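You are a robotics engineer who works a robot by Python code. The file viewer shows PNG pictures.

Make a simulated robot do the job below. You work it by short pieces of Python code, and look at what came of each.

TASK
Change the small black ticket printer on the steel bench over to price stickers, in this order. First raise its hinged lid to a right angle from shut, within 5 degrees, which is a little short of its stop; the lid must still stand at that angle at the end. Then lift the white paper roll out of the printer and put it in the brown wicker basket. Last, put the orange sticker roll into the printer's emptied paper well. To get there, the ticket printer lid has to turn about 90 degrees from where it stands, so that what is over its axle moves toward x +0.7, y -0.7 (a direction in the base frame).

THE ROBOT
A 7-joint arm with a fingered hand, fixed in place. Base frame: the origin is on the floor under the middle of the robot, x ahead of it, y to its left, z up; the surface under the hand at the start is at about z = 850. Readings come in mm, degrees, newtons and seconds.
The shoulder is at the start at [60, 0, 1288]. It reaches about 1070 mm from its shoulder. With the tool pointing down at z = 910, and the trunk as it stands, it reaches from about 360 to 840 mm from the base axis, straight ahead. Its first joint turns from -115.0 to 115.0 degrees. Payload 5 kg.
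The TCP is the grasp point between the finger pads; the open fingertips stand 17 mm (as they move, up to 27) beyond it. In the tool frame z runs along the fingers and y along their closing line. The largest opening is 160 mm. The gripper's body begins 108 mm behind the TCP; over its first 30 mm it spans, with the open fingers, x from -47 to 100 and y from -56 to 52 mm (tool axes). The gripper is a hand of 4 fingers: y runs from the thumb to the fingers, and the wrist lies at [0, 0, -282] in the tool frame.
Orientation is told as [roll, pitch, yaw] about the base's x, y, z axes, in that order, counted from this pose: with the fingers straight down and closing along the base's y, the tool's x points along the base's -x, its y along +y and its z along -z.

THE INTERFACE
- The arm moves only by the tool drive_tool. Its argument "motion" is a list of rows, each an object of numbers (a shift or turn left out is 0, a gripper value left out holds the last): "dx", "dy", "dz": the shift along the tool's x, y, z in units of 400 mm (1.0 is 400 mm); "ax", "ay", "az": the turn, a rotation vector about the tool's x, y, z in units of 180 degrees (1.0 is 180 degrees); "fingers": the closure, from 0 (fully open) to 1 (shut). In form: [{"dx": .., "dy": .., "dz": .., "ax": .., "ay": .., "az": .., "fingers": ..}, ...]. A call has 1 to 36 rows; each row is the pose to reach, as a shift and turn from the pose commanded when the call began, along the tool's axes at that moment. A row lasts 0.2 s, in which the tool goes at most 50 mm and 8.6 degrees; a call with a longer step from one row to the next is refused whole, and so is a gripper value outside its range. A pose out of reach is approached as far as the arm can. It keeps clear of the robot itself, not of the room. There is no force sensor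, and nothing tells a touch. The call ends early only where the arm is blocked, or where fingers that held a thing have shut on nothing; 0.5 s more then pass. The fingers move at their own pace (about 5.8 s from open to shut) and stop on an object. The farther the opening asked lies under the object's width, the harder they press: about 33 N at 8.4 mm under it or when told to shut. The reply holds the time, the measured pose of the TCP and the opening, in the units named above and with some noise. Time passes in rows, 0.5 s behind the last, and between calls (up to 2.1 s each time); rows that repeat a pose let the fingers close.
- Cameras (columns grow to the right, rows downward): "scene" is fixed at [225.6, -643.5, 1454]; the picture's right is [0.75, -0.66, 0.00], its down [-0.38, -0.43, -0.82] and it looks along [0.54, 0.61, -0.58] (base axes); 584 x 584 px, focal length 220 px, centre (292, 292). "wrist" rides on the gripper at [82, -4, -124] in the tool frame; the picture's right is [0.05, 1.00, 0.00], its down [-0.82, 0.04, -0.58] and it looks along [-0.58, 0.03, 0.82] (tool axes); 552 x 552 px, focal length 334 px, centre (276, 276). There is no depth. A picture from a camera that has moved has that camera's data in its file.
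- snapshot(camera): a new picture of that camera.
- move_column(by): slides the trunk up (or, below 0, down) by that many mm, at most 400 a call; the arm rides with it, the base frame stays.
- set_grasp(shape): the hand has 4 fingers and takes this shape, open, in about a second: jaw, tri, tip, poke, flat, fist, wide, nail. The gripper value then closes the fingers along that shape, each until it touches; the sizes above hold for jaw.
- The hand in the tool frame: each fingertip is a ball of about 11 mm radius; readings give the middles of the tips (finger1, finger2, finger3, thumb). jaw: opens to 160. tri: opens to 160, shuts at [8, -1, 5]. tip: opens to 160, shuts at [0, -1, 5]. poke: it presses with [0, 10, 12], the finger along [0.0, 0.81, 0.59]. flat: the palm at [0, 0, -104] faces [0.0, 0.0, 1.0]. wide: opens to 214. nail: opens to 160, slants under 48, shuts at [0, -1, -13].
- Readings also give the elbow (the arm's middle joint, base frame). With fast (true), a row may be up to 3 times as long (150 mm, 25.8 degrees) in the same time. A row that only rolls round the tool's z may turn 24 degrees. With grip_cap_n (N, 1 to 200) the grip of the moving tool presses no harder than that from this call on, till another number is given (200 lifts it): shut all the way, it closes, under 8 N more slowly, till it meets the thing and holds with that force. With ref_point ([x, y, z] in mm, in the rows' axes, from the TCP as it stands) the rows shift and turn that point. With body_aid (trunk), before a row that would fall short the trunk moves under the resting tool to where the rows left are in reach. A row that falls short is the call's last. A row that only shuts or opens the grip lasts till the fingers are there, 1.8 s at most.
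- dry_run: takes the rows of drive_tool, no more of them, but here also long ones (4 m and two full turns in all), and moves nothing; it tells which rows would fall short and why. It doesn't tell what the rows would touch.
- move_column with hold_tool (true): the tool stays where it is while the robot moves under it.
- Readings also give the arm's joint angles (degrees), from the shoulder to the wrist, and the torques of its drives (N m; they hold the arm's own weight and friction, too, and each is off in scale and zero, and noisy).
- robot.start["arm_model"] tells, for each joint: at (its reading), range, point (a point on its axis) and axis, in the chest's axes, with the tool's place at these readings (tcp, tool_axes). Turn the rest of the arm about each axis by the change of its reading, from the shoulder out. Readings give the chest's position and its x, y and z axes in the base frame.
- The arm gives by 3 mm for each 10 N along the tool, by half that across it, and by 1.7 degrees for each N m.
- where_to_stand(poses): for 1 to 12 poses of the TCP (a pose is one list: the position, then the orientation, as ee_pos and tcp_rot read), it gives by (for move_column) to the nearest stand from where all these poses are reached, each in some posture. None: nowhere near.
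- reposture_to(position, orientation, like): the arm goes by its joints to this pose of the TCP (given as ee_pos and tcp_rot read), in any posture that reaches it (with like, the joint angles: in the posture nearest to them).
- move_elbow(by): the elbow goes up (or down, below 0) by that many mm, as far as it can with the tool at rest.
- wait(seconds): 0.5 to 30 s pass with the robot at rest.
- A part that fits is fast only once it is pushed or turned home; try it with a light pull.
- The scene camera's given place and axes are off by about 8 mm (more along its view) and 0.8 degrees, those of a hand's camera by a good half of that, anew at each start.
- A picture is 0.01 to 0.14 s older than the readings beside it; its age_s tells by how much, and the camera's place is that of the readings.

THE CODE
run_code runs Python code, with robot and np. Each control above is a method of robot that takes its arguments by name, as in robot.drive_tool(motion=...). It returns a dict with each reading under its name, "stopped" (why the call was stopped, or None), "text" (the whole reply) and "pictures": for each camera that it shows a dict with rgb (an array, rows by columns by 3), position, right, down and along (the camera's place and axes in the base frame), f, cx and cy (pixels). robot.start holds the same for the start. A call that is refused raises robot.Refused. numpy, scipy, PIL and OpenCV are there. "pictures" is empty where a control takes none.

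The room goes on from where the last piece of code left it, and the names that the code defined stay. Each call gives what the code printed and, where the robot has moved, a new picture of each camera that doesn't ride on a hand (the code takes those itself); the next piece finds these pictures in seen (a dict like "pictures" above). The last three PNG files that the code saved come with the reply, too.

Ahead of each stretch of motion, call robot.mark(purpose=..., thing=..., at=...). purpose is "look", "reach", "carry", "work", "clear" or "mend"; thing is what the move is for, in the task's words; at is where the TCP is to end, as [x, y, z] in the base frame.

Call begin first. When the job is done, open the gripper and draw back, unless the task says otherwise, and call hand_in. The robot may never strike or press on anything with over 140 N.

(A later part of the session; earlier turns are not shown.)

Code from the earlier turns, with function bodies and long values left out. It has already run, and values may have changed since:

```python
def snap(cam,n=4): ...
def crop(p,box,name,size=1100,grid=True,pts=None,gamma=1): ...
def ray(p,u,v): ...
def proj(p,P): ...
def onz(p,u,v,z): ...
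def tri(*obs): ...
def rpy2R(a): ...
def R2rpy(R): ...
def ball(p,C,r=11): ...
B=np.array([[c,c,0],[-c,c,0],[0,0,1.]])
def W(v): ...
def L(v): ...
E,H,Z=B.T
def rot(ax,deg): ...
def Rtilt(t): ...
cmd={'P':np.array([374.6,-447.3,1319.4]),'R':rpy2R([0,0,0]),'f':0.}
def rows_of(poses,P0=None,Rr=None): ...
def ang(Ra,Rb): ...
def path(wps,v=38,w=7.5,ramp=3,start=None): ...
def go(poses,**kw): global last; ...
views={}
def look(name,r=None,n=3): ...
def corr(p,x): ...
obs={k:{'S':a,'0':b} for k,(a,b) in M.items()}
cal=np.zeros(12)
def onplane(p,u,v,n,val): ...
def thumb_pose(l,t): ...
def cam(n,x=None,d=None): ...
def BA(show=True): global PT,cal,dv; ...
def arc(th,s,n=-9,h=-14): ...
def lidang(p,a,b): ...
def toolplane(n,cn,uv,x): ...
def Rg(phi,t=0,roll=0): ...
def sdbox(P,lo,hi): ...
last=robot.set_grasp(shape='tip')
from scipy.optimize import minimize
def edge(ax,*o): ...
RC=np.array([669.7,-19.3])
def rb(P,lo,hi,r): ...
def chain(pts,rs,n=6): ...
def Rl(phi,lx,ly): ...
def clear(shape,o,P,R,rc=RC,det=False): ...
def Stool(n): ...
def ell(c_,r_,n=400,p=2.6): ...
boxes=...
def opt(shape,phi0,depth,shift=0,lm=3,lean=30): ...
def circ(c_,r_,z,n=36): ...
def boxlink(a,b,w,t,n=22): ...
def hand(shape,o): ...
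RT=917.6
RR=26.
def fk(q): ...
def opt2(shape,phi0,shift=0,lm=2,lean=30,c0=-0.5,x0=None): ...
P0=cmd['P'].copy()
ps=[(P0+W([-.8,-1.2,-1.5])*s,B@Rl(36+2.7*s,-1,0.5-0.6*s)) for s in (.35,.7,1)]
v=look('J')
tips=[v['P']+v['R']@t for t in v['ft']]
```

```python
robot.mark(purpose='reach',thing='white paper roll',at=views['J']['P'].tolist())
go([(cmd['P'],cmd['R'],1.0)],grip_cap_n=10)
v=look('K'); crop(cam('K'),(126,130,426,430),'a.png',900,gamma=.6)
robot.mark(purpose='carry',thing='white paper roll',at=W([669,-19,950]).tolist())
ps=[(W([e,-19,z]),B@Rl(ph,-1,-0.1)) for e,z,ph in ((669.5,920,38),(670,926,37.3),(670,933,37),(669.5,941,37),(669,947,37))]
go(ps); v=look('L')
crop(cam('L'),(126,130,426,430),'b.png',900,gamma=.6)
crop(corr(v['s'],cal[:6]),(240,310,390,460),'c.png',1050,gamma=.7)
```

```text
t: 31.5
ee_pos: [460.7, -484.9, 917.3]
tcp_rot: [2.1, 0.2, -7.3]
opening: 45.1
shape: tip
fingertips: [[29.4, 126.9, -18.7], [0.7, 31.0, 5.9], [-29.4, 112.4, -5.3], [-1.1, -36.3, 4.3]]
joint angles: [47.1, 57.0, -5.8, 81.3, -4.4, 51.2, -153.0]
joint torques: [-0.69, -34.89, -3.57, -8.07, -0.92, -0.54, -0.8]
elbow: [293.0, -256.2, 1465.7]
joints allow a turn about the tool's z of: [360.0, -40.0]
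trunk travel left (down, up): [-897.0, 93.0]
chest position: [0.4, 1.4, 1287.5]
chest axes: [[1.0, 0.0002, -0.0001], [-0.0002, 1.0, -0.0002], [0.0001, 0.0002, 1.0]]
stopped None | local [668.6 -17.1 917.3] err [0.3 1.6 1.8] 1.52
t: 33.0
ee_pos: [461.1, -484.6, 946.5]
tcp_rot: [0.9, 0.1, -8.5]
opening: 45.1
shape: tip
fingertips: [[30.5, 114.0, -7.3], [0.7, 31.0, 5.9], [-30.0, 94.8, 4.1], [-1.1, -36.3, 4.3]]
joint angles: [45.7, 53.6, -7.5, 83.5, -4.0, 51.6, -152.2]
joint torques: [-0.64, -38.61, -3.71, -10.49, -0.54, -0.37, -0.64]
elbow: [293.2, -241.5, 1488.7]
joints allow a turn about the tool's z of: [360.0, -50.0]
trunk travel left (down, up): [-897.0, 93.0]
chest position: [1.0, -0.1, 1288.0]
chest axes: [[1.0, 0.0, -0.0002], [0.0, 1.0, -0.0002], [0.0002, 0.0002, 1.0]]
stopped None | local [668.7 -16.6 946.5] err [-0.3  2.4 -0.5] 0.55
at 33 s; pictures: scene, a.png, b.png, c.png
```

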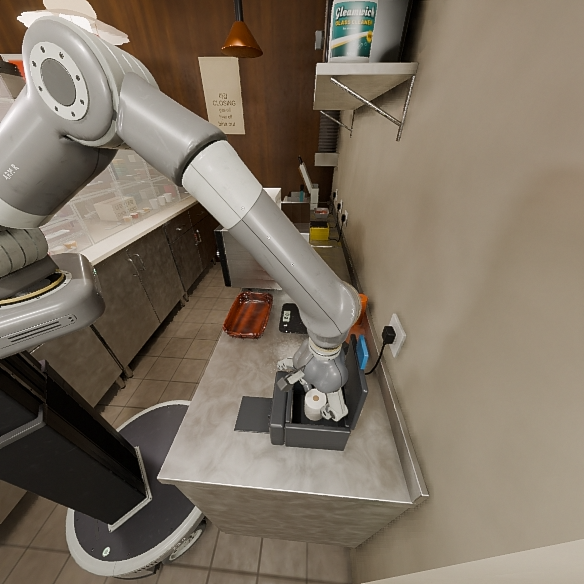

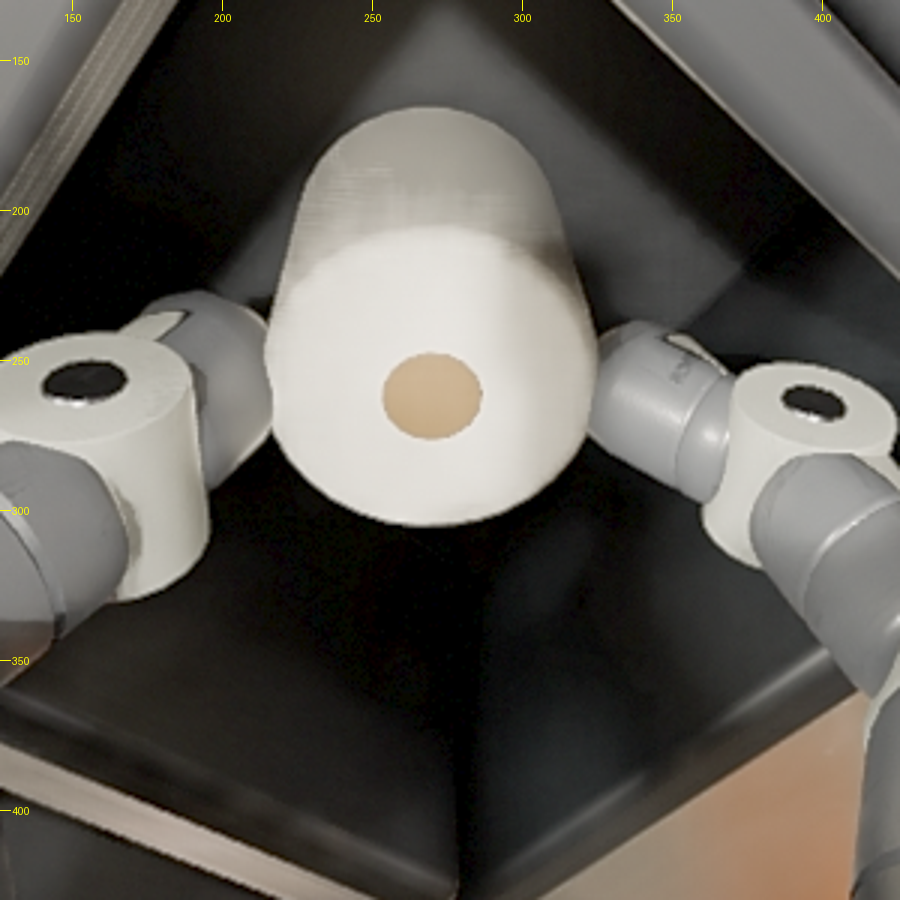

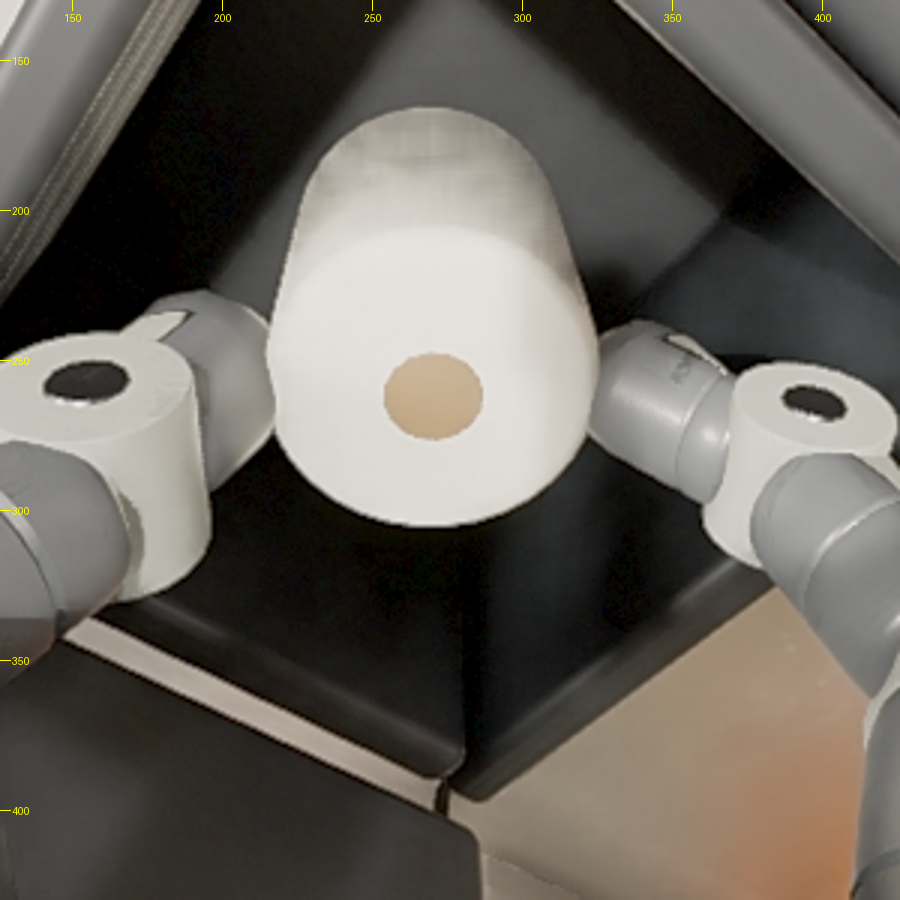

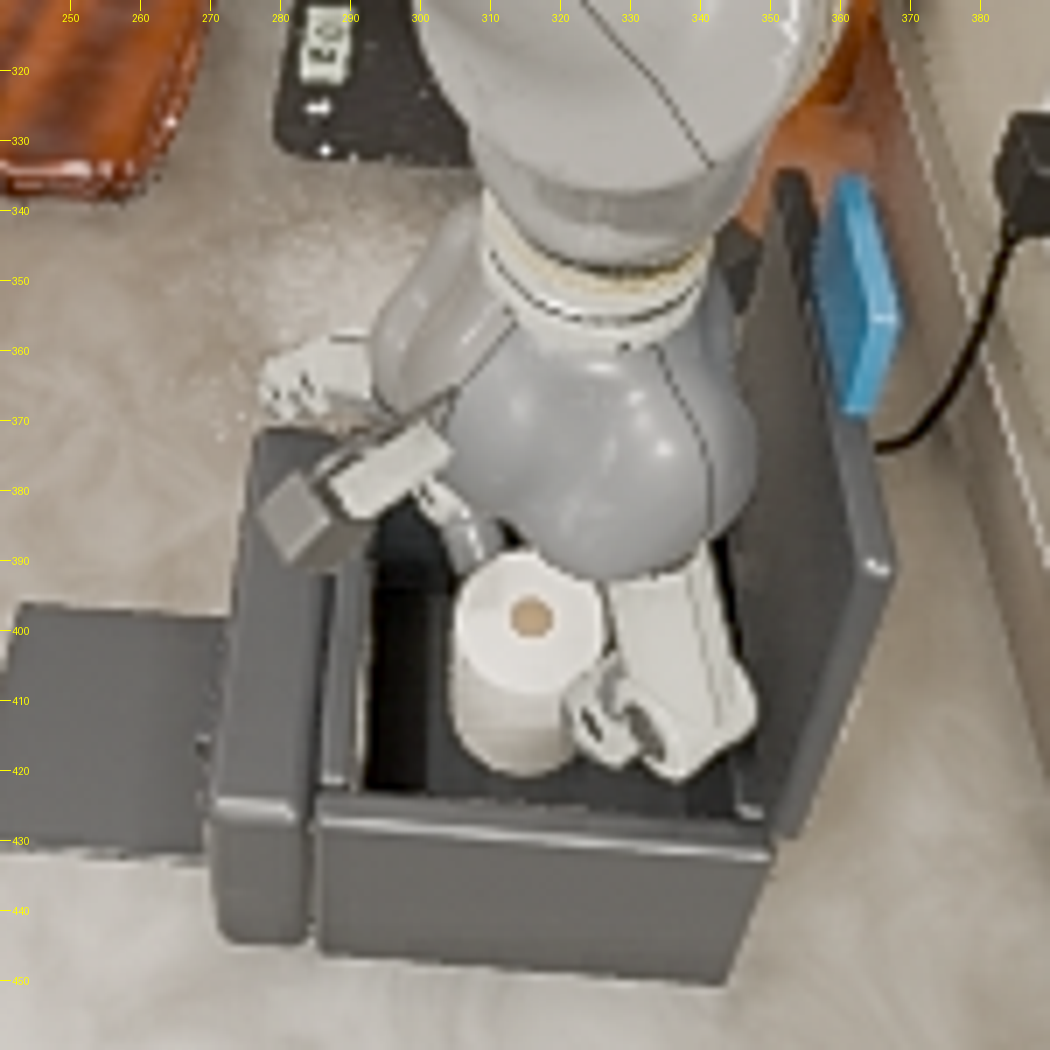

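```python
Rk=B@Rl(37,-1,-0.1); Rb=rot(Z,-15)@views['K']['R']
ps=path([(W([661,-17,1015]),Rk),(W([640,10,1042]),Rk),(W([470,270,1035]),Rb),(W([428,322,985]),Rb)],v=30,ramp=4)
print(len(ps),robot.dry_run(motion=rows_of(ps))['text'])
for q in ps[:10]:
    cl=clear('tip',46,L(q[0]),B.T@q[1]); k=min(cl,key=cl.get)
    rim=np.array([L(p) for p in circ(L(q[0])[:2],26,q[0][2]-62)])
    print(L(q[0]),k,round(cl[k],1),round(min(rb(rim,*b).min() for b in boxes.values()),1))
robot.mark(purpose='carry',thing='white paper roll',at=W([428,322,917]).tolist())
go(ps); v=look('M')
crop(cam('M'),(0,0,552,552),'b.png',1104,gamma=.7)
crop(corr(v['s'],cal[:6]),(180,230,410,460),'c.png',1150,gamma=.7)
```

```text
21 every row is in reach
fingertips at the last pose, as now bent (base frame): [[546.0, 41.0, 997.0], [542.0, -47.0, 981.0], [594.0, 1.0, 985.0], [517.0, -109.0, 980.0]]
[668.9 -19.  954.1] th-lid 6.0 31.2
[668.3 -18.9 968.3] th-lid 6.6 30.9
[666.1 -18.4 989.4] th-lid 8.8 28.7
[ 660.4  -16.7 1017.1] th-lid 14.5 24.5
[ 648.3   -1.6 1037.2] th-lid 26.6 30.4
[ 632.3   20.7 1042. ] th-lid 43.2 32.9
[ 616.2   44.1 1041.9] th-lid 60.6 31.9
[ 600.7   67.8 1041.7] th-far 77.0 31.7
[ 585.5   91.7 1041.4] th-block 76.9 36.0
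[ 570.5  115.8 1041. ] th-block 82.8 51.8
t: 37.6
ee_pos: [528.2, -75.4, 985.6]
tcp_rot: [2.3, 0.2, -22.0]
opening: 45.1
shape: tip
fingertips: [[30.1, 96.2, 4.1], [0.7, 31.0, 5.9], [-30.0, 94.8, 4.1], [-1.1, -36.3, 4.3]]
joint angles: [4.1, 33.5, -7.4, 117.2, 3.8, 34.7, -98.1]
joint torques: [-1.74, -30.54, -1.68, -8.13, 0.41, 0.18, -0.45]
elbow: [304.8, -25.5, 1590.4]
joints allow a turn about the tool's z of: [350.0, -120.0]
trunk travel left (down, up): [-897.0, 93.0]
chest position: [0.9, -0.4, 1287.1]
chest axes: [[1.0, 0.0, -0.0002], [0.0, 1.0, 0.0], [0.0002, 0.0, 1.0]]
stopped None | local [426.8 320.2 985.6] err [-1.2 -1.8  0.6] 0.36
at 38 s; pictures: scene, b.png, c.png
```

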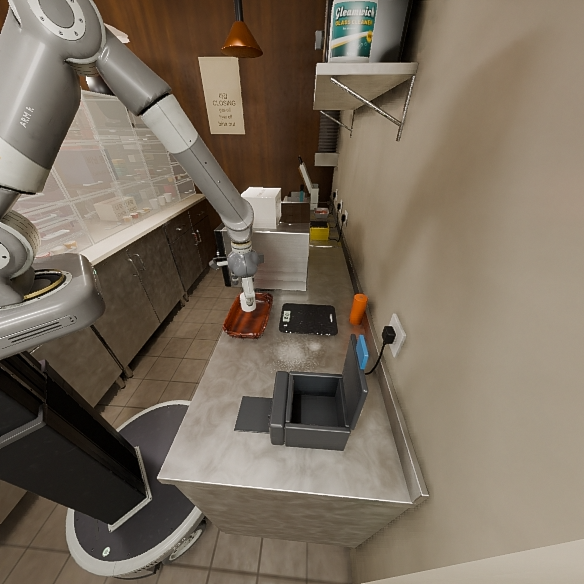

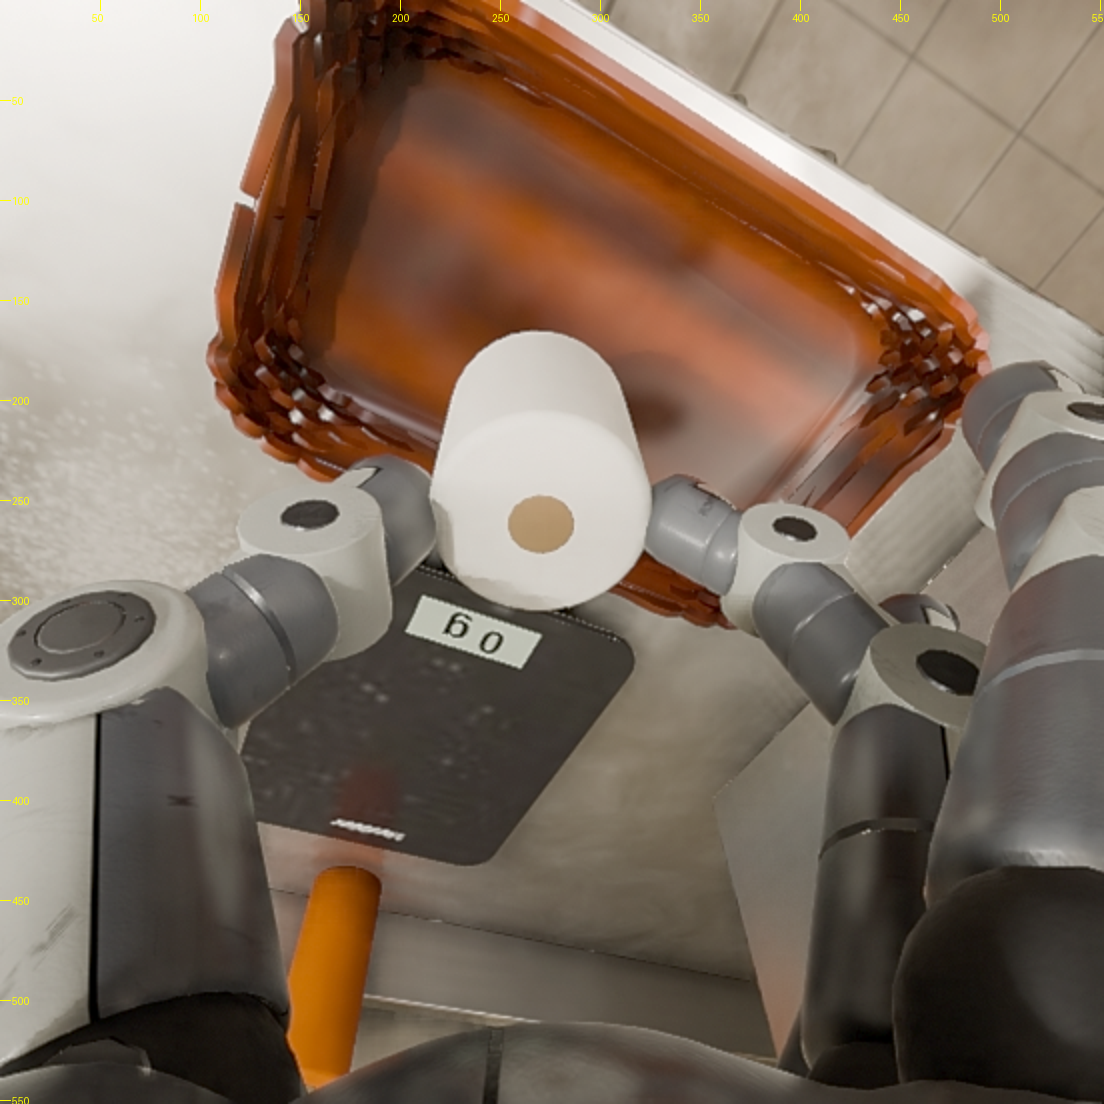

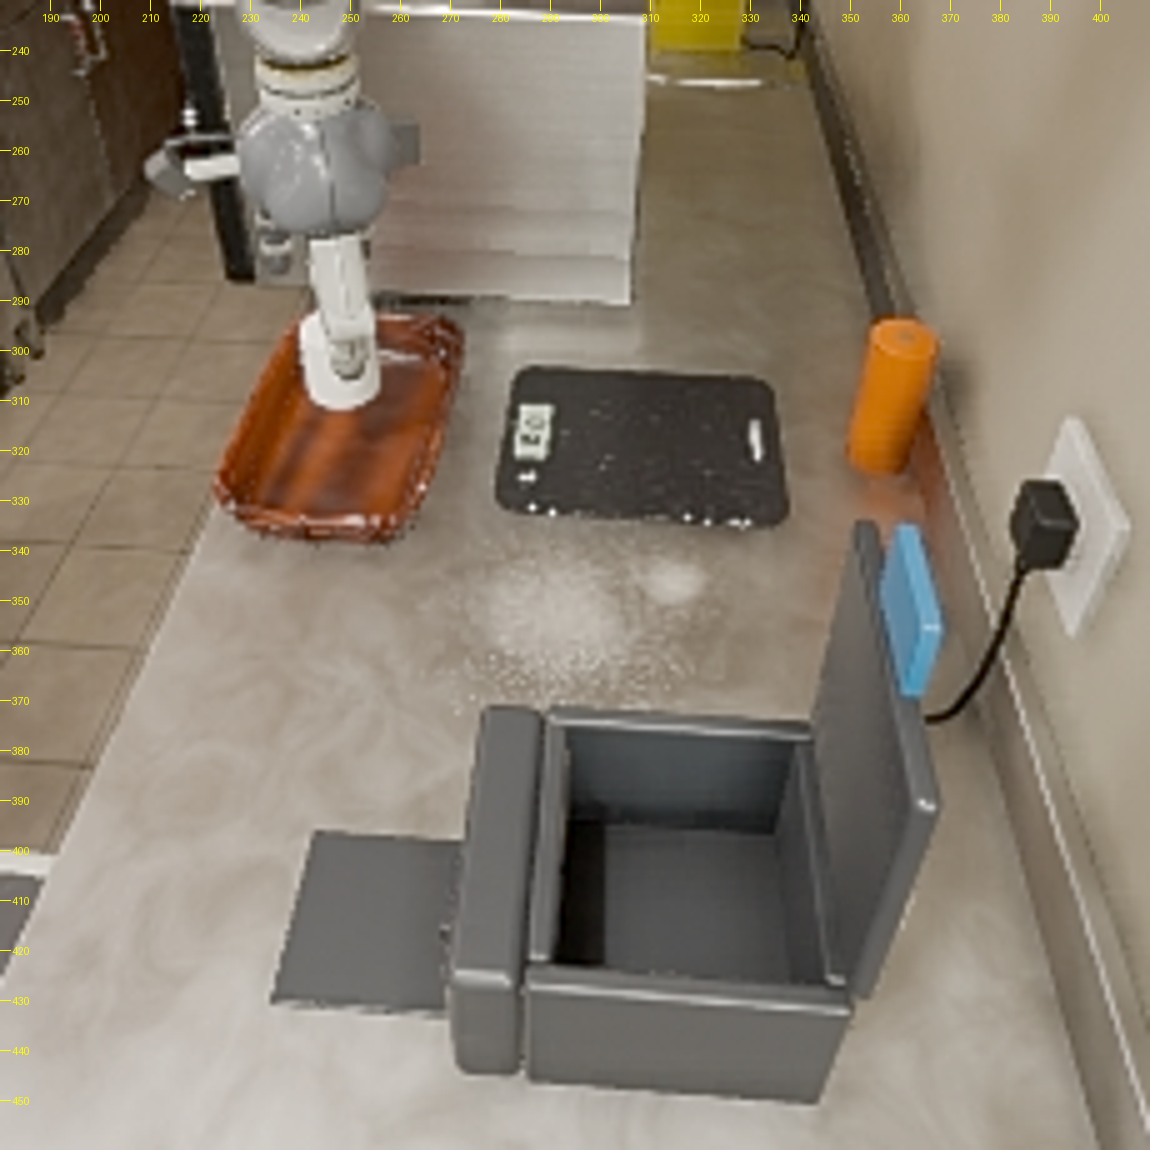

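```python
obs['logo']['M']=(183.7,414.5)
obs['lcd1']={'0':(412.7,246.8),'M':(211.5,297.3),'S':(282.6,321.6)}
obs['lcd2']={'0':(427.6,266),'M':(271.5,317),'S':(283.8,310.8)}
obs['lcd3']={'0':(416.8,273),'M':(262,334.3),'S':(290.4,311)}
obs['lcd4']={'0':(401.3,254),'M':(202.3,315.3),'S':(289.3,322.2)}
BA()
Mc=cam('M')
print([onplane(Mc,*a,Z,855) for a in ((215,32),(150,178),(432,172),(370,262))])
print('orange base',[onplane(Mc,*a,Z,850) for a in ((158,439),(175,433),(190.5,441))],'splash foot',onplane(Mc,250,465.5,Z,850),'appliance',onplane(Mc,358,398,Z,860))
ps=[(W([428,324,z]),cmd['R']) for z in (976,960,943,930,921,916.5,914.5)]
robot.mark(purpose='carry',thing='white paper roll',at=ps[-1][0].tolist())
go(ps); v=look('N')
crop(cam('N'),(0,0,552,552),'b.png',1104,gamma=.7)
crop(corr(v['s'],cal[:6]),(200,250,310,360),'c.png',990,gamma=.7)
```

```text
[8.73, 0.85, -3.33, -0.7, 0.38, -0.39, 1.33, 1.21, 0.62, 0.16, -0.25, 0.12] 30.007662249993018 {'0': [-0.12, -0.07, -0.07, 0.01, -0.11, 0.05], 'A': [-0.1, -0.22, 0.05, 0.07, -0.01, -0.06], 'B': [0.59, 0.01, 0.0, 0.01, 0.11, 0.02], 'C': [-0.1, 0.56, 0.02, -0.15, -0.02, -0.05], 'D': [-0.02, -0.18, -0.11, 0.05, -0.03, 0.04], 'E': [0.27, 0.02, -0.12, 0.0, 0.04, 0.06], 'F': [-0.13, 0.18, 0.28, -0.02, 0.0, -0.04], 'G': [-0.05, -0.16, -0.01, 0.03, -0.01, -0.0], 'M': [0.09, 0.03, -0.03, -0.03, 0.03, -0.02]}
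lid nf [592.5 -85.5 962.9] [[-0.1, -0.1], [-0.6, -0.9], [0.6, -0.2]]
lid nb [735.3 -85.  959.3] [[-0.2, 0.1], [-0.1, 0.4]]
lid fb [737.4  47.6 957.1] [[-0.2, 0.1], [-0.1, 0.4]]
lid ff [592.3  47.2 958.6] [[0.4, -0.0], [-0.1, 0.4], [-1.2, -2.4], [0.3, 0.1]]
tab nf [549.7 -44.7 962.7] [[0.1, 0.1], [0.2, -0.2], [0.2, 0.1]]
tab ff [550.3   4.6 963.6] [[0.3, -0.2], [0.3, 0.4], [-0.8, -0.0]]
tab fb [589.8   5.2 961.8] [[0.2, -0.3], [-0.1, -0.3], [-0.1, -0.1]]
tab nb [589.  -45.1 964.5] [[-0.2, 0.2], [-0.1, -0.0], [0.3, 0.0]]
tray nf [470.4 -63.7 853.3] [[0.2, 0.4], [0.2, -0.1], [0.3, -0.3], [0.3, -0.0], [-0.3, 0.2]]
tray ff [470.3  24.1 852.3] [[-0.0, 0.0], [0.0, -0.0], [0.0, -0.0]]
orange top [840.8 363.1 965.7] [[-0.1, 0.1], [-0.0, 0.2]]
splash [ 878.8 -170.6  900.6] [[-0.1, 0.2], [0.1, -0.3], [1.8, 0.2]]
splash2 [ 869.7 -170.4  898.7] [[0.1, -0.1], [0.1, -0.2]]
flour [673.4 213.7 859.9] [[-0.3, -0.5], [-0.9, 0.6], [-0.4, -0.3]]
logo [739.7 351.2 867.4] [[-0.1, 0.1], [0.3, -0.1], [-0.4, 0.1], [0.3, 0.5]]
led [563.3  19.8 924.7] [[0.2, 0.1], [-0.0, 0.2], [-0.1, 0.0]]
paper2 [564.5  14.7 891.2] [[-0.0, -0.0], [0.0, -0.0]]
white top [669.5 -19.1 918.2] [[0.0, -0.9], [0.8, -0.0], [0.2, 0.1], [0.0, -0.0], [0.1, -0.4], [-0.1, -0.2]]
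fw n [605.5 -75.3 946.9] [[-0.3, -0.2], [-0.4, 0.2], [0.1, -0.5], [-0.2, 0.7]]
fw f [604.9  36.8 945.8] [[0.0, -0.3], [-0.4, 0.5], [0.2, 0.3], [0.2, 0.7], [-0.0, -0.2]]
lcd1 [552.9 320.6 865.1] [[-0.3, 0.2], [-0.0, -0.2], [-0.1, -0.3]]
lcd2 [552.2 381.8 865.7] [[0.1, -0.0], [0.0, 0.0], [0.0, 0.0]]
lcd3 [578.  383.4 864.9] [[-0.2, 0.1], [0.0, 0.0], [-0.2, 0.1]]
lcd4 [578.4 320.2 864.1] [[-0.5, 0.0], [0.0, -0.1], [-0.2, -0.3]]
[ 1.   1.1 -0.   1.2 -1.   0.5 -0.9 -6.1  0.2  0.  -0.1 -0.7  0.4 -0.4
 -0.4  0.3 -0.2 -0.4 -0.4  0.1  0.1  0.1 -0.1  0.8 -0.4  0.2 -0.2 -0.6
  0.2 -0.8  0.2  0.6  0.2 -0.6  0.8  0.1]
[array([363.9, 255.1, 855. ]), array([470.3, 241.1, 855. ]), array([374.2, 436.1, 855. ]), array([463.5, 440. , 855. ])]
orange base [array([837. , 339.6, 850. ]), array([813.3, 357.2, 850. ]), array([825.1, 383. , 850. ])] splash foot [859.1 489.6 850. ] appliance [634.9 539.9 860. ]
t: 39.3
ee_pos: [531.9, -73.7, 914.7]
tcp_rot: [2.3, 0.2, -22.0]
opening: 45.1
shape: tip
fingertips: [[30.1, 96.2, 4.1], [0.7, 31.0, 5.9], [-30.0, 94.8, 4.1], [-1.1, -36.3, 4.3]]
joint angles: [6.4, 42.7, -4.4, 115.2, 7.2, 26.1, -97.0]
joint torques: [-1.74, -32.44, -1.37, -7.15, 0.37, 0.21, -0.45]
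elbow: [350.3, -38.2, 1544.6]
joints allow a turn about the tool's z of: [330.0, -130.0]
trunk travel left (down, up): [-897.0, 93.0]
chest position: [1.0, -0.4, 1287.1]
chest axes: [[1.0, 0.0, -0.0002], [0.0, 1.0, 0.0], [0.0002, 0.0, 1.0]]
stopped None | local [428.2 324.  914.7] err [ 0.2 -0.   0.2] 0.36
at 39 s; pictures: scene, b.png, c.png
```

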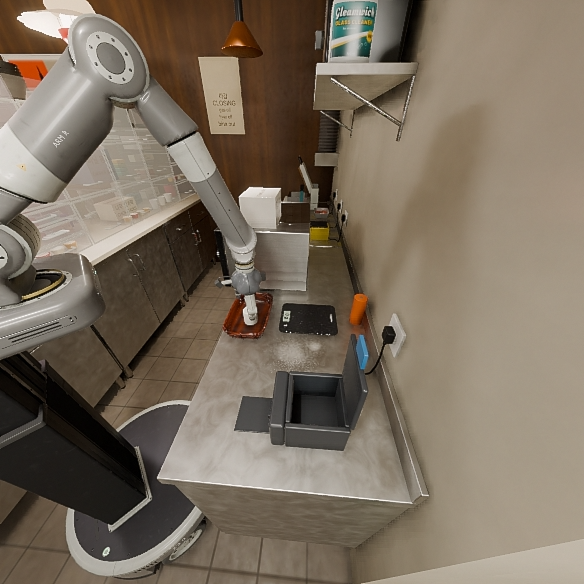

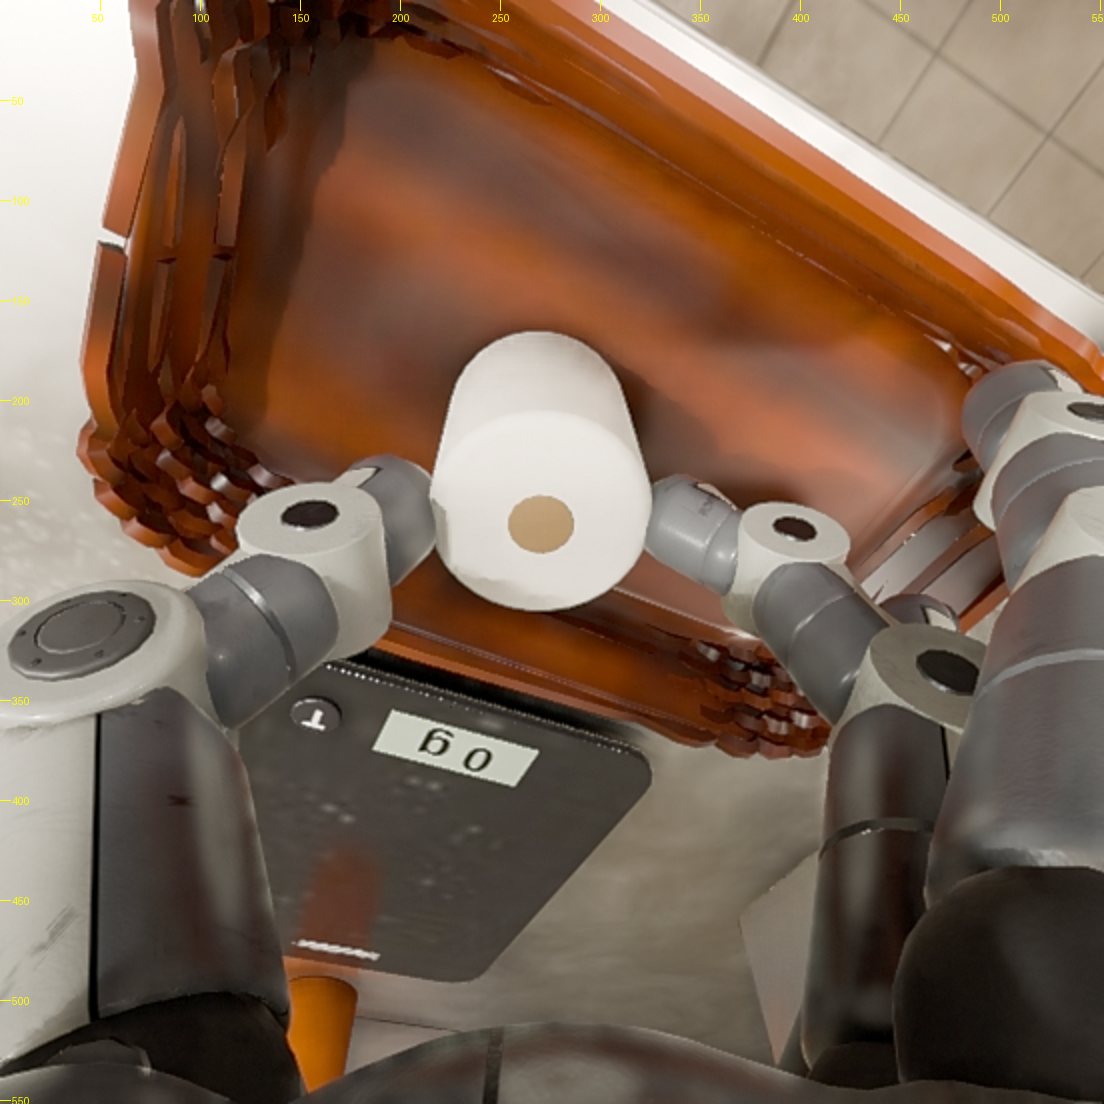

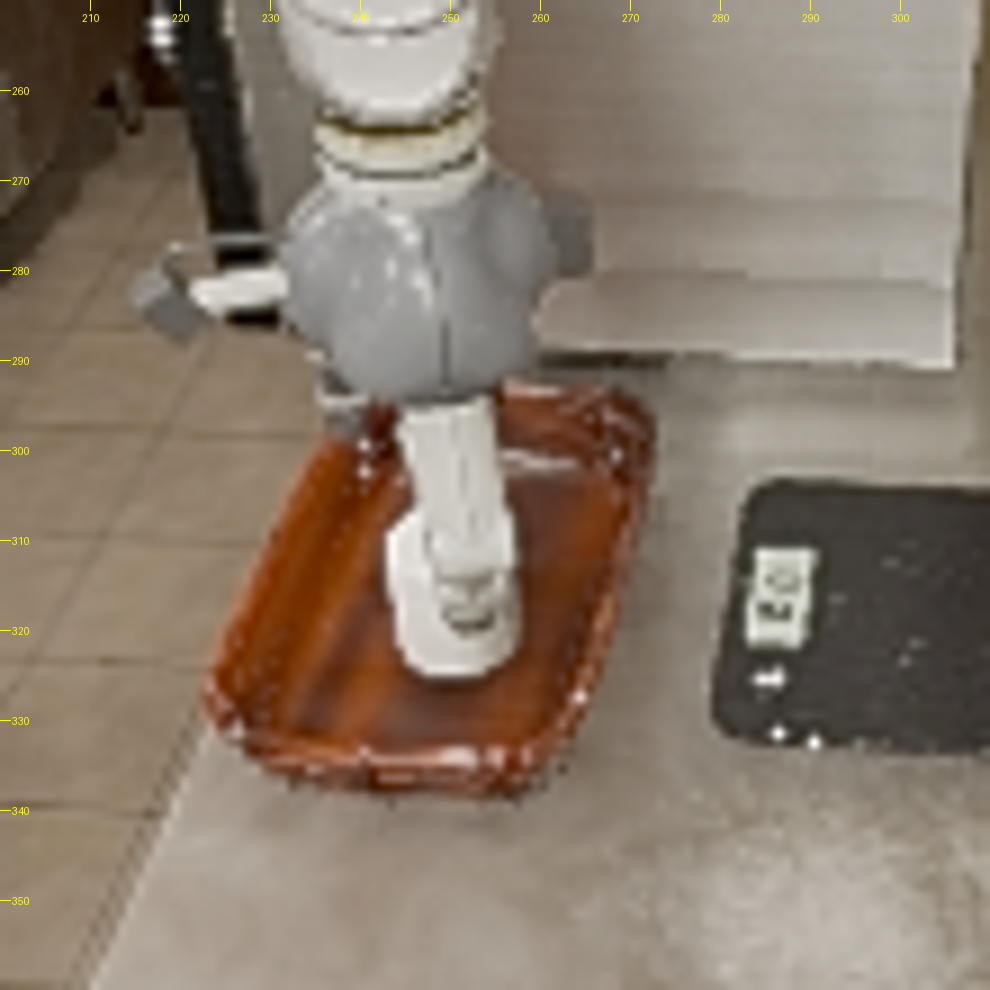

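```python
G=cam('G');Nc=cam('N');Mc=cam('M')
for z in (852,856,860,864): print(z,np.linalg.norm(onplane(G,275,158.3,Z,z)[:2]-RC),np.linalg.norm(onplane(cam('F'),277,135.3,Z,z)[:2]-RC),np.linalg.norm(onplane(cam('C'),211,148,Z,z)[:2]-RC))
print('top r',[np.linalg.norm(onplane(G,*a,Z,918)[:2]-RC).round(1) for a in ((221,243),(329.5,243),(275,289.5),(275,194.5))])
for o in (((Mc,124,100),(Nc,55.5,119.5)),((Mc,156,107.5),(Nc,111,127.5))): X,e=tri(*o); print(L(X),e)
OC=np.array([838.,361.]); OT=964.
def Ro(phi,t): return B@Rl(phi,0,-t)
for phi,t in ((22,20),(22,25),(12,25)):
    R=Ro(phi,t); print(L(R[:,2])*100)
    print(robot.dry_run(motion=rows_of([(W([440,326,990]),cmd['R']),(W([800,350,1030]),R),(W([836,360,945]),R),(W([800,330,1100]),R),(W([650,-19,1080]),R),(W([668,-19,950]),R)]))['text'])
crop(Nc,(190,130,370,310),'a.png',900,gamma=.8)
```

```text
852 22.666457637346273 21.839161344933892 22.50597667464511
856 23.82970054989746 23.168578709809577 23.66015303191884
860 24.993156439140193 24.500803228693506 24.873711607687344
864 26.156796885442006 25.835400645347022 26.13838267807355
top r [np.float64(25.7), np.float64(26.0), np.float64(25.5), np.float64(26.5)]
[415.4 222.4 890.1] [array([-0.2, -0.4]), array([0.3, 0.6])]
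[418.3 234.8 863.5] [array([-0.,  0.]), array([0., 0.])]
[ 31.7  12.8 -94. ]
every row is in reach
fingertips at the last pose, as now bent (base frame): [[472.0, -388.0, 936.0], [473.0, -459.0, 945.0], [523.0, -411.0, 957.0], [446.0, -520.0, 947.0]]
[ 39.2  15.8 -90.6]
every row is in reach
fingertips at the last pose, as now bent (base frame): [[473.0, -388.0, 934.0], [473.0, -459.0, 945.0], [522.0, -410.0, 959.0], [446.0, -520.0, 947.0]]
[ 41.3   8.8 -90.6]
every row is in reach
fingertips at the last pose, as now bent (base frame): [[490.0, -392.0, 934.0], [478.0, -462.0, 945.0], [535.0, -423.0, 959.0], [440.0, -517.0, 947.0]]
at 39 s; pictures: scene, a.png
```

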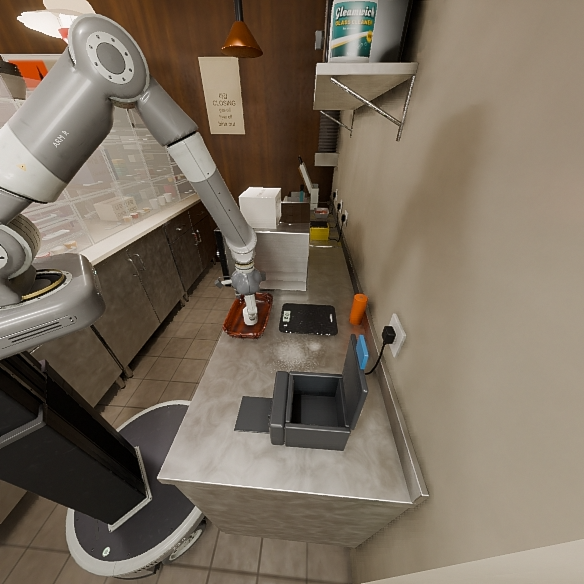

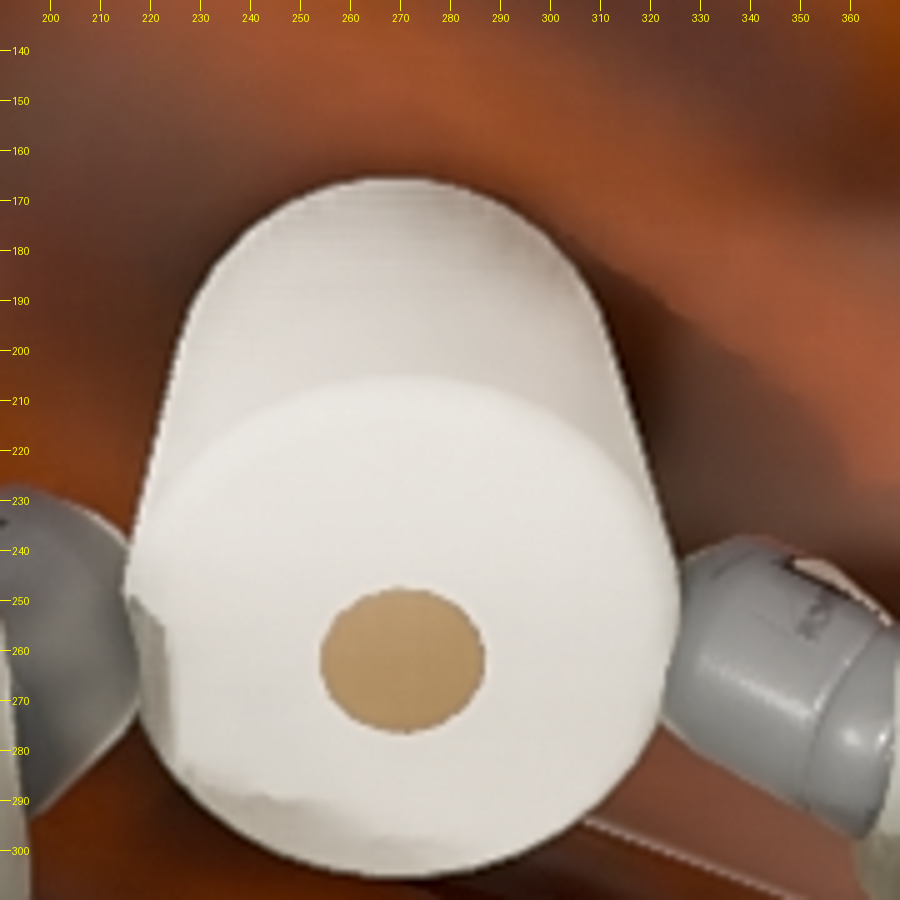

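```python
robot.mark(purpose='carry',thing='white paper roll',at=W([428,324,910]).tolist())
go([(W([428,324,z]),cmd['R']) for z in (912,910)])
robot.mark(purpose='clear',thing='white paper roll',at=W([428,324,910]).tolist())
go([(cmd['P'],cmd['R'],0.56)]); v=look('O')
crop(cam('O'),(0,0,552,552),'b.png',900,gamma=.7)
```

```text
t: 40.1
ee_pos: [531.2, -73.8, 909.8]
tcp_rot: [2.3, 0.2, -22.0]
opening: 45.1
shape: tip
fingertips: [[30.1, 96.2, 4.1], [0.7, 31.0, 5.9], [-30.0, 94.8, 4.1], [-1.1, -36.3, 4.3]]
joint angles: [6.6, 43.2, -4.3, 115.1, 7.4, 25.5, -96.9]
joint torques: [-1.77, -32.41, -1.77, -6.87, 0.3, 0.22, -0.45]
elbow: [352.8, -36.6, 1542.5]
joints allow a turn about the tool's z of: [330.0, -130.0]
trunk travel left (down, up): [-897.0, 93.0]
chest position: [1.0, -0.3, 1287.1]
chest axes: [[1.0, 0.0, -0.0002], [0.0, 1.0, -0.0001], [0.0002, 0.0001, 1.0]]
stopped None | local [427.8 323.4 909.8] err [-0.2 -0.6 -0.2] 0.36
t: 41.6
ee_pos: [530.9, -74.1, 909.8]
tcp_rot: [2.4, 0.2, -22.0]
opening: 69.5
shape: tip
fingertips: [[28.8, 122.5, -13.5], [-0.5, 45.0, 5.9], [-29.4, 124.3, -14.5], [0.2, -47.0, 4.0]]
joint angles: [6.6, 43.2, -4.2, 115.1, 7.4, 25.5, -96.9]
joint torques: [-2.18, -31.49, -1.66, -7.15, 0.31, 0.3, -0.43]
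elbow: [352.8, -36.6, 1542.5]
joints allow a turn about the tool's z of: [330.0, -130.0]
trunk travel left (down, up): [-897.0, 93.0]
chest position: [0.8, -0.4, 1287.1]
chest axes: [[1.0, 0.0, -0.0001], [0.0, 1.0, 0.0], [0.0001, 0.0, 1.0]]
stopped None | local [427.8 323.  909.8] err [-0.2 -1.  -0.2] 0.42
at 42 s; pictures: scene, b.png
```

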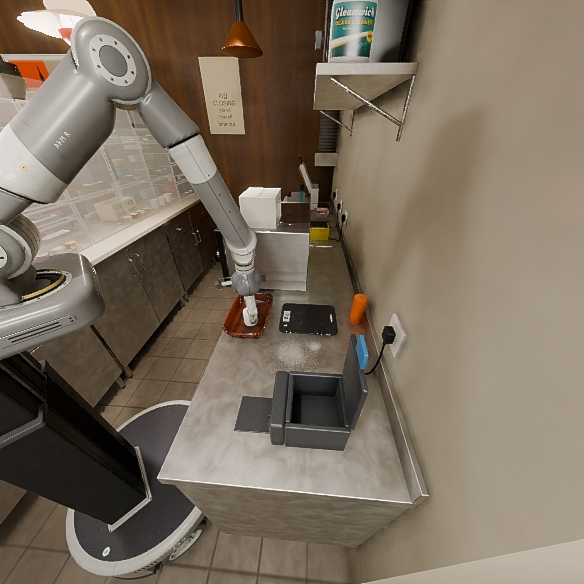

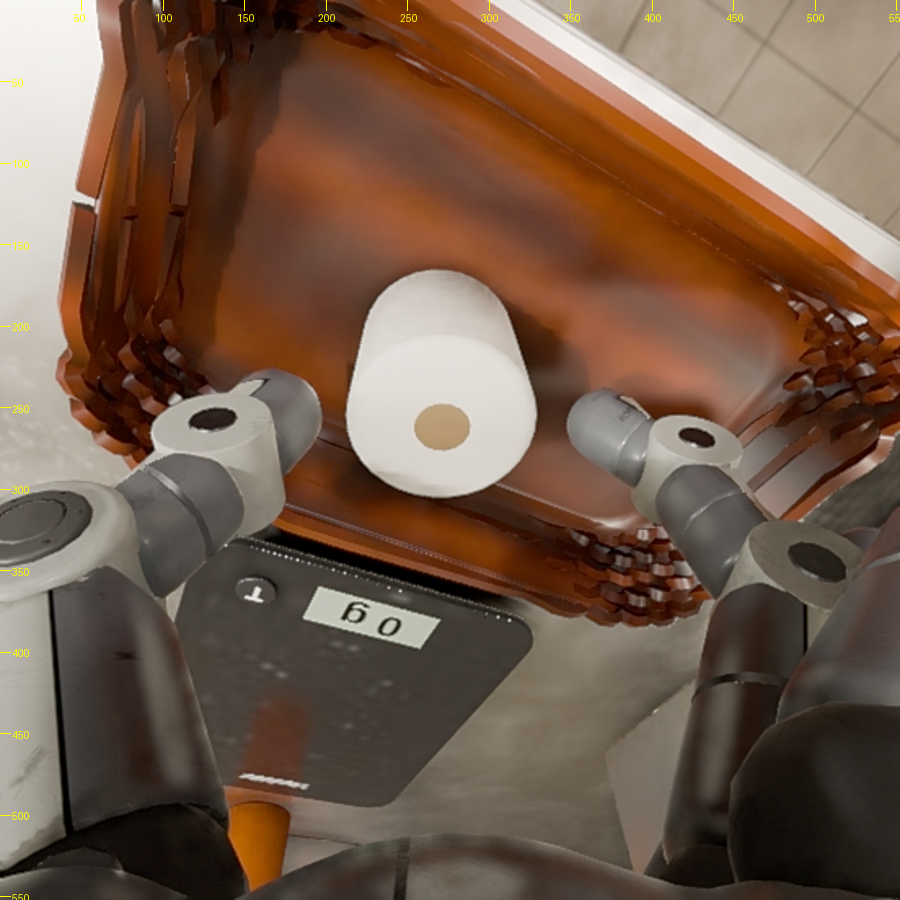

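```python
Rq=Ro(14,22); R1=cmd['R'].copy()
Pg=W([OC[0],OC[1],OT-19])-Rq@np.array([0,-1,5.])
pre=Pg-Rq[:,2]*62-E*18
ps=path([(W([434,324,955]),R1),(W([560,332,1015]),Ro(19,8)),(W([730,345,1025]),Rq),(pre,Rq)],v=36,ramp=3)
print(len(ps),robot.dry_run(motion=rows_of(ps+[(Pg,Rq)]))['text']); print([L(q[0]) for q in ps[:4]])
robot.mark(purpose='reach',thing='orange sticker roll',at=Pg.tolist())
go(ps); v=look('P')
crop(cam('P'),(0,0,552,552),'b.png',1104,gamma=.7,pts=circ(OC,24,OT)+circ(OC,24,850))
crop(corr(v['s'],cal[:6]),(180,200,410,430),'c.png',1150,gamma=.7)
```

```text
14 every row is in reach
fingertips at the last pose, as now bent (base frame): [[882.0, -214.0, 952.0], [872.0, -299.0, 945.0], [930.0, -242.0, 974.0], [824.0, -378.0, 947.0]]
[array([428.4, 324. , 921.9]), array([431.6, 324. , 945.6]), array([450. , 324.7, 975.2]), array([480.9, 326.7, 993. ])]
t: 45.0
ee_pos: [813.8, -310.7, 1009.0]
tcp_rot: [0.0, -22.2, -31.1]
opening: 69.6
shape: tip
fingertips: [[30.1, 124.6, -15.2], [-0.5, 45.0, 5.9], [-30.8, 122.6, -12.9], [0.2, -47.0, 4.0]]
joint angles: [14.1, 61.4, -14.0, 61.2, 1.6, 42.8, -97.4]
joint torques: [-2.25, -43.72, -3.1, -12.4, 0.4, -0.36, -0.35]
elbow: [406.4, -98.0, 1438.0]
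joints allow a turn about the tool's z of: [300.0, -90.0]
trunk travel left (down, up): [-897.0, 93.0]
chest position: [0.5, -0.3, 1287.3]
chest axes: [[1.0, 0.0, 0.0002], [0.0, 1.0, -0.0001], [-0.0002, 0.0001, 1.0]]
stopped None | local [ 795.1  355.7 1009. ] err [-0.3 -0.2  1.9] 0.22
at 45 s; pictures: scene, b.png, c.png
```

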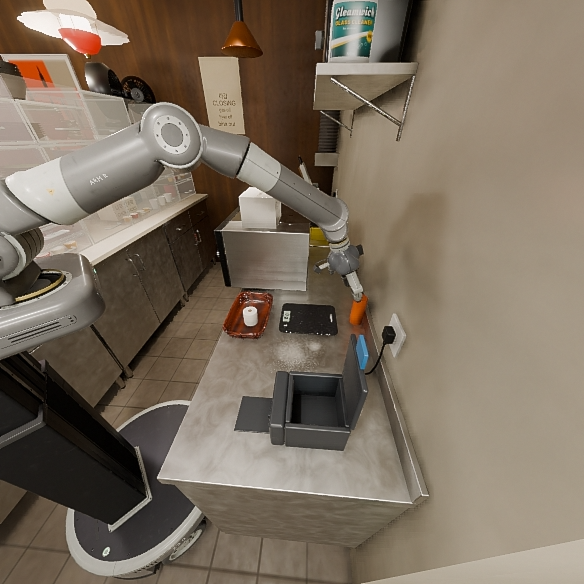

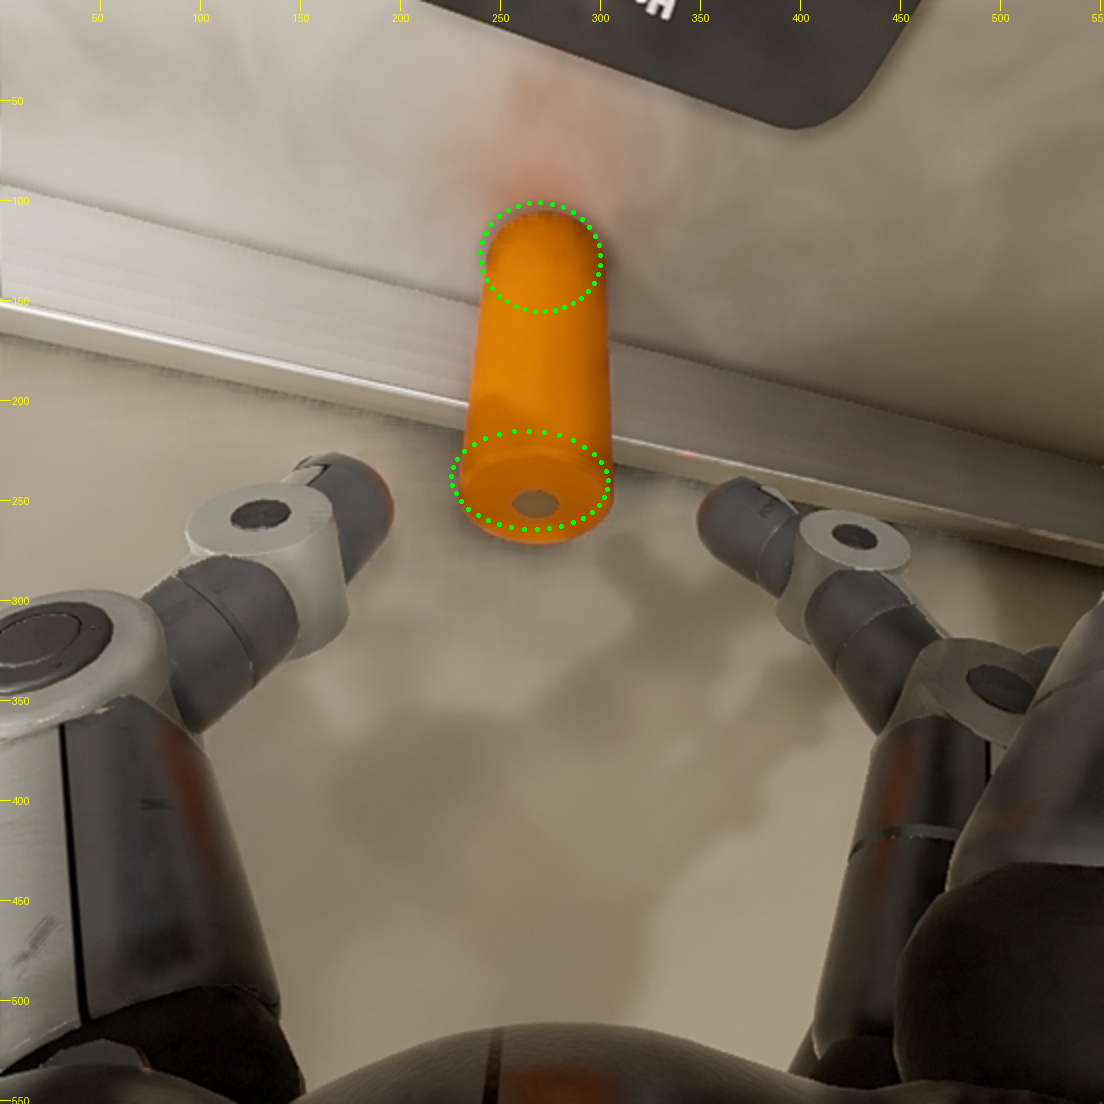

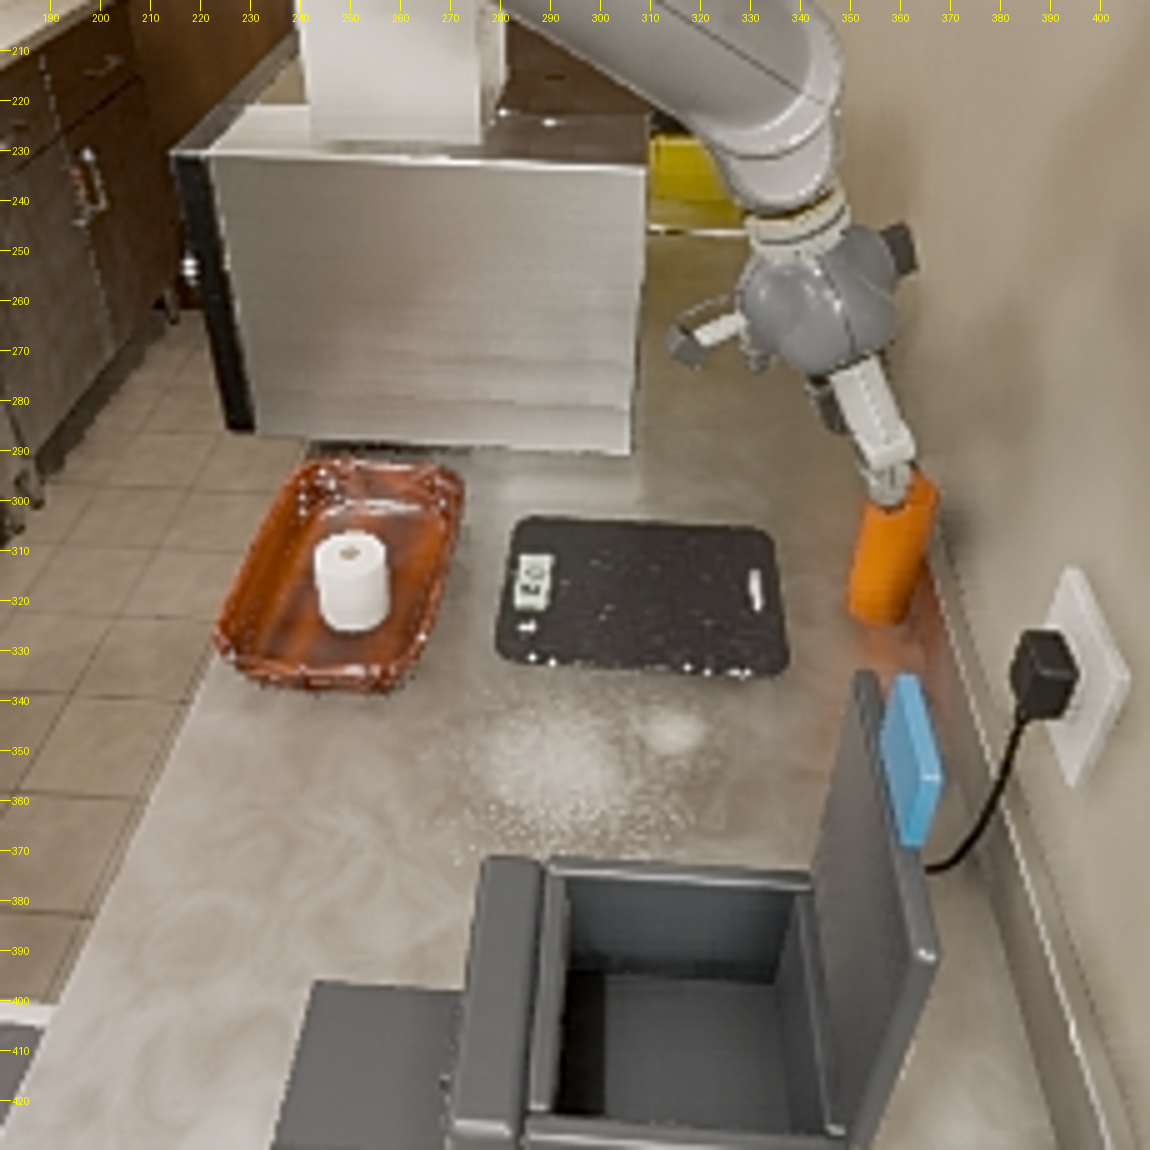

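```python
obs['orange top']['P']=(267.7,251.6); BA(False); print(L(PT['orange top']),[np.round(proj(cam(n),PT['orange top'])-uv,1) for n,uv in obs['orange top'].items()])
Pc=cam('P'); zt=PT['orange top'][2]
print([onplane(Pc,*a,Z,zt-2) for a in ((229.5,246),(307,250),(268,272.5),(269,222))])
print([onplane(Pc,*a,Z,852) for a in ((243,128),(273,105),(302.5,131))])
c_=L(PT['orange top'])
crop(Pc,(170,85,370,285),'b.png',1000,gamma=.8,pts=circ(c_,23.5,zt-1.5)+circ(c_,23.5,852))
```

```text
[8.69, 1.29, -3.81, -0.63, 0.39, -0.4, 1.22, 1.07, 0.33, 0.12, -0.22, 0.14] 30.686053285210146 {'0': [-0.14, -0.07, -0.11, 0.01, -0.13, 0.05], 'A': [-0.09, -0.21, 0.06, 0.08, -0.0, -0.05], 'B': [0.66, 0.0, 0.01, 0.01, 0.12, 0.02], 'C': [-0.12, 0.55, 0.03, -0.14, -0.02, -0.05], 'D': [-0.02, -0.18, -0.13, 0.05, -0.03, 0.04], 'E': [0.26, 0.04, -0.11, -0.0, 0.04, 0.06], 'F': [-0.13, 0.22, 0.33, -0.03, -0.0, -0.04], 'G': [-0.04, -0.13, -0.01, 0.02, -0.01, -0.0], 'M': [0.12, 0.1, -0.03, -0.05, 0.04, -0.03], 'P': [-0.04, -0.15, -0.01, 0.03, -0.01, 0.0]}
[841.3 363.6 967.4] [array([ 0.1, -0.2]), array([-0.1,  0.8]), array([-0.1, -0.2])]
[array([845.9, 340.2, 965.4]), array([835. , 387.3, 965.4]), array([867.3, 370.9, 965.4]), array([817.2, 357.7, 965.4])]
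[array([840.4, 339.3, 852. ]), array([815.5, 356.8, 852. ]), array([829. , 385.1, 852. ])]
at 45 s; pictures: b.png
```

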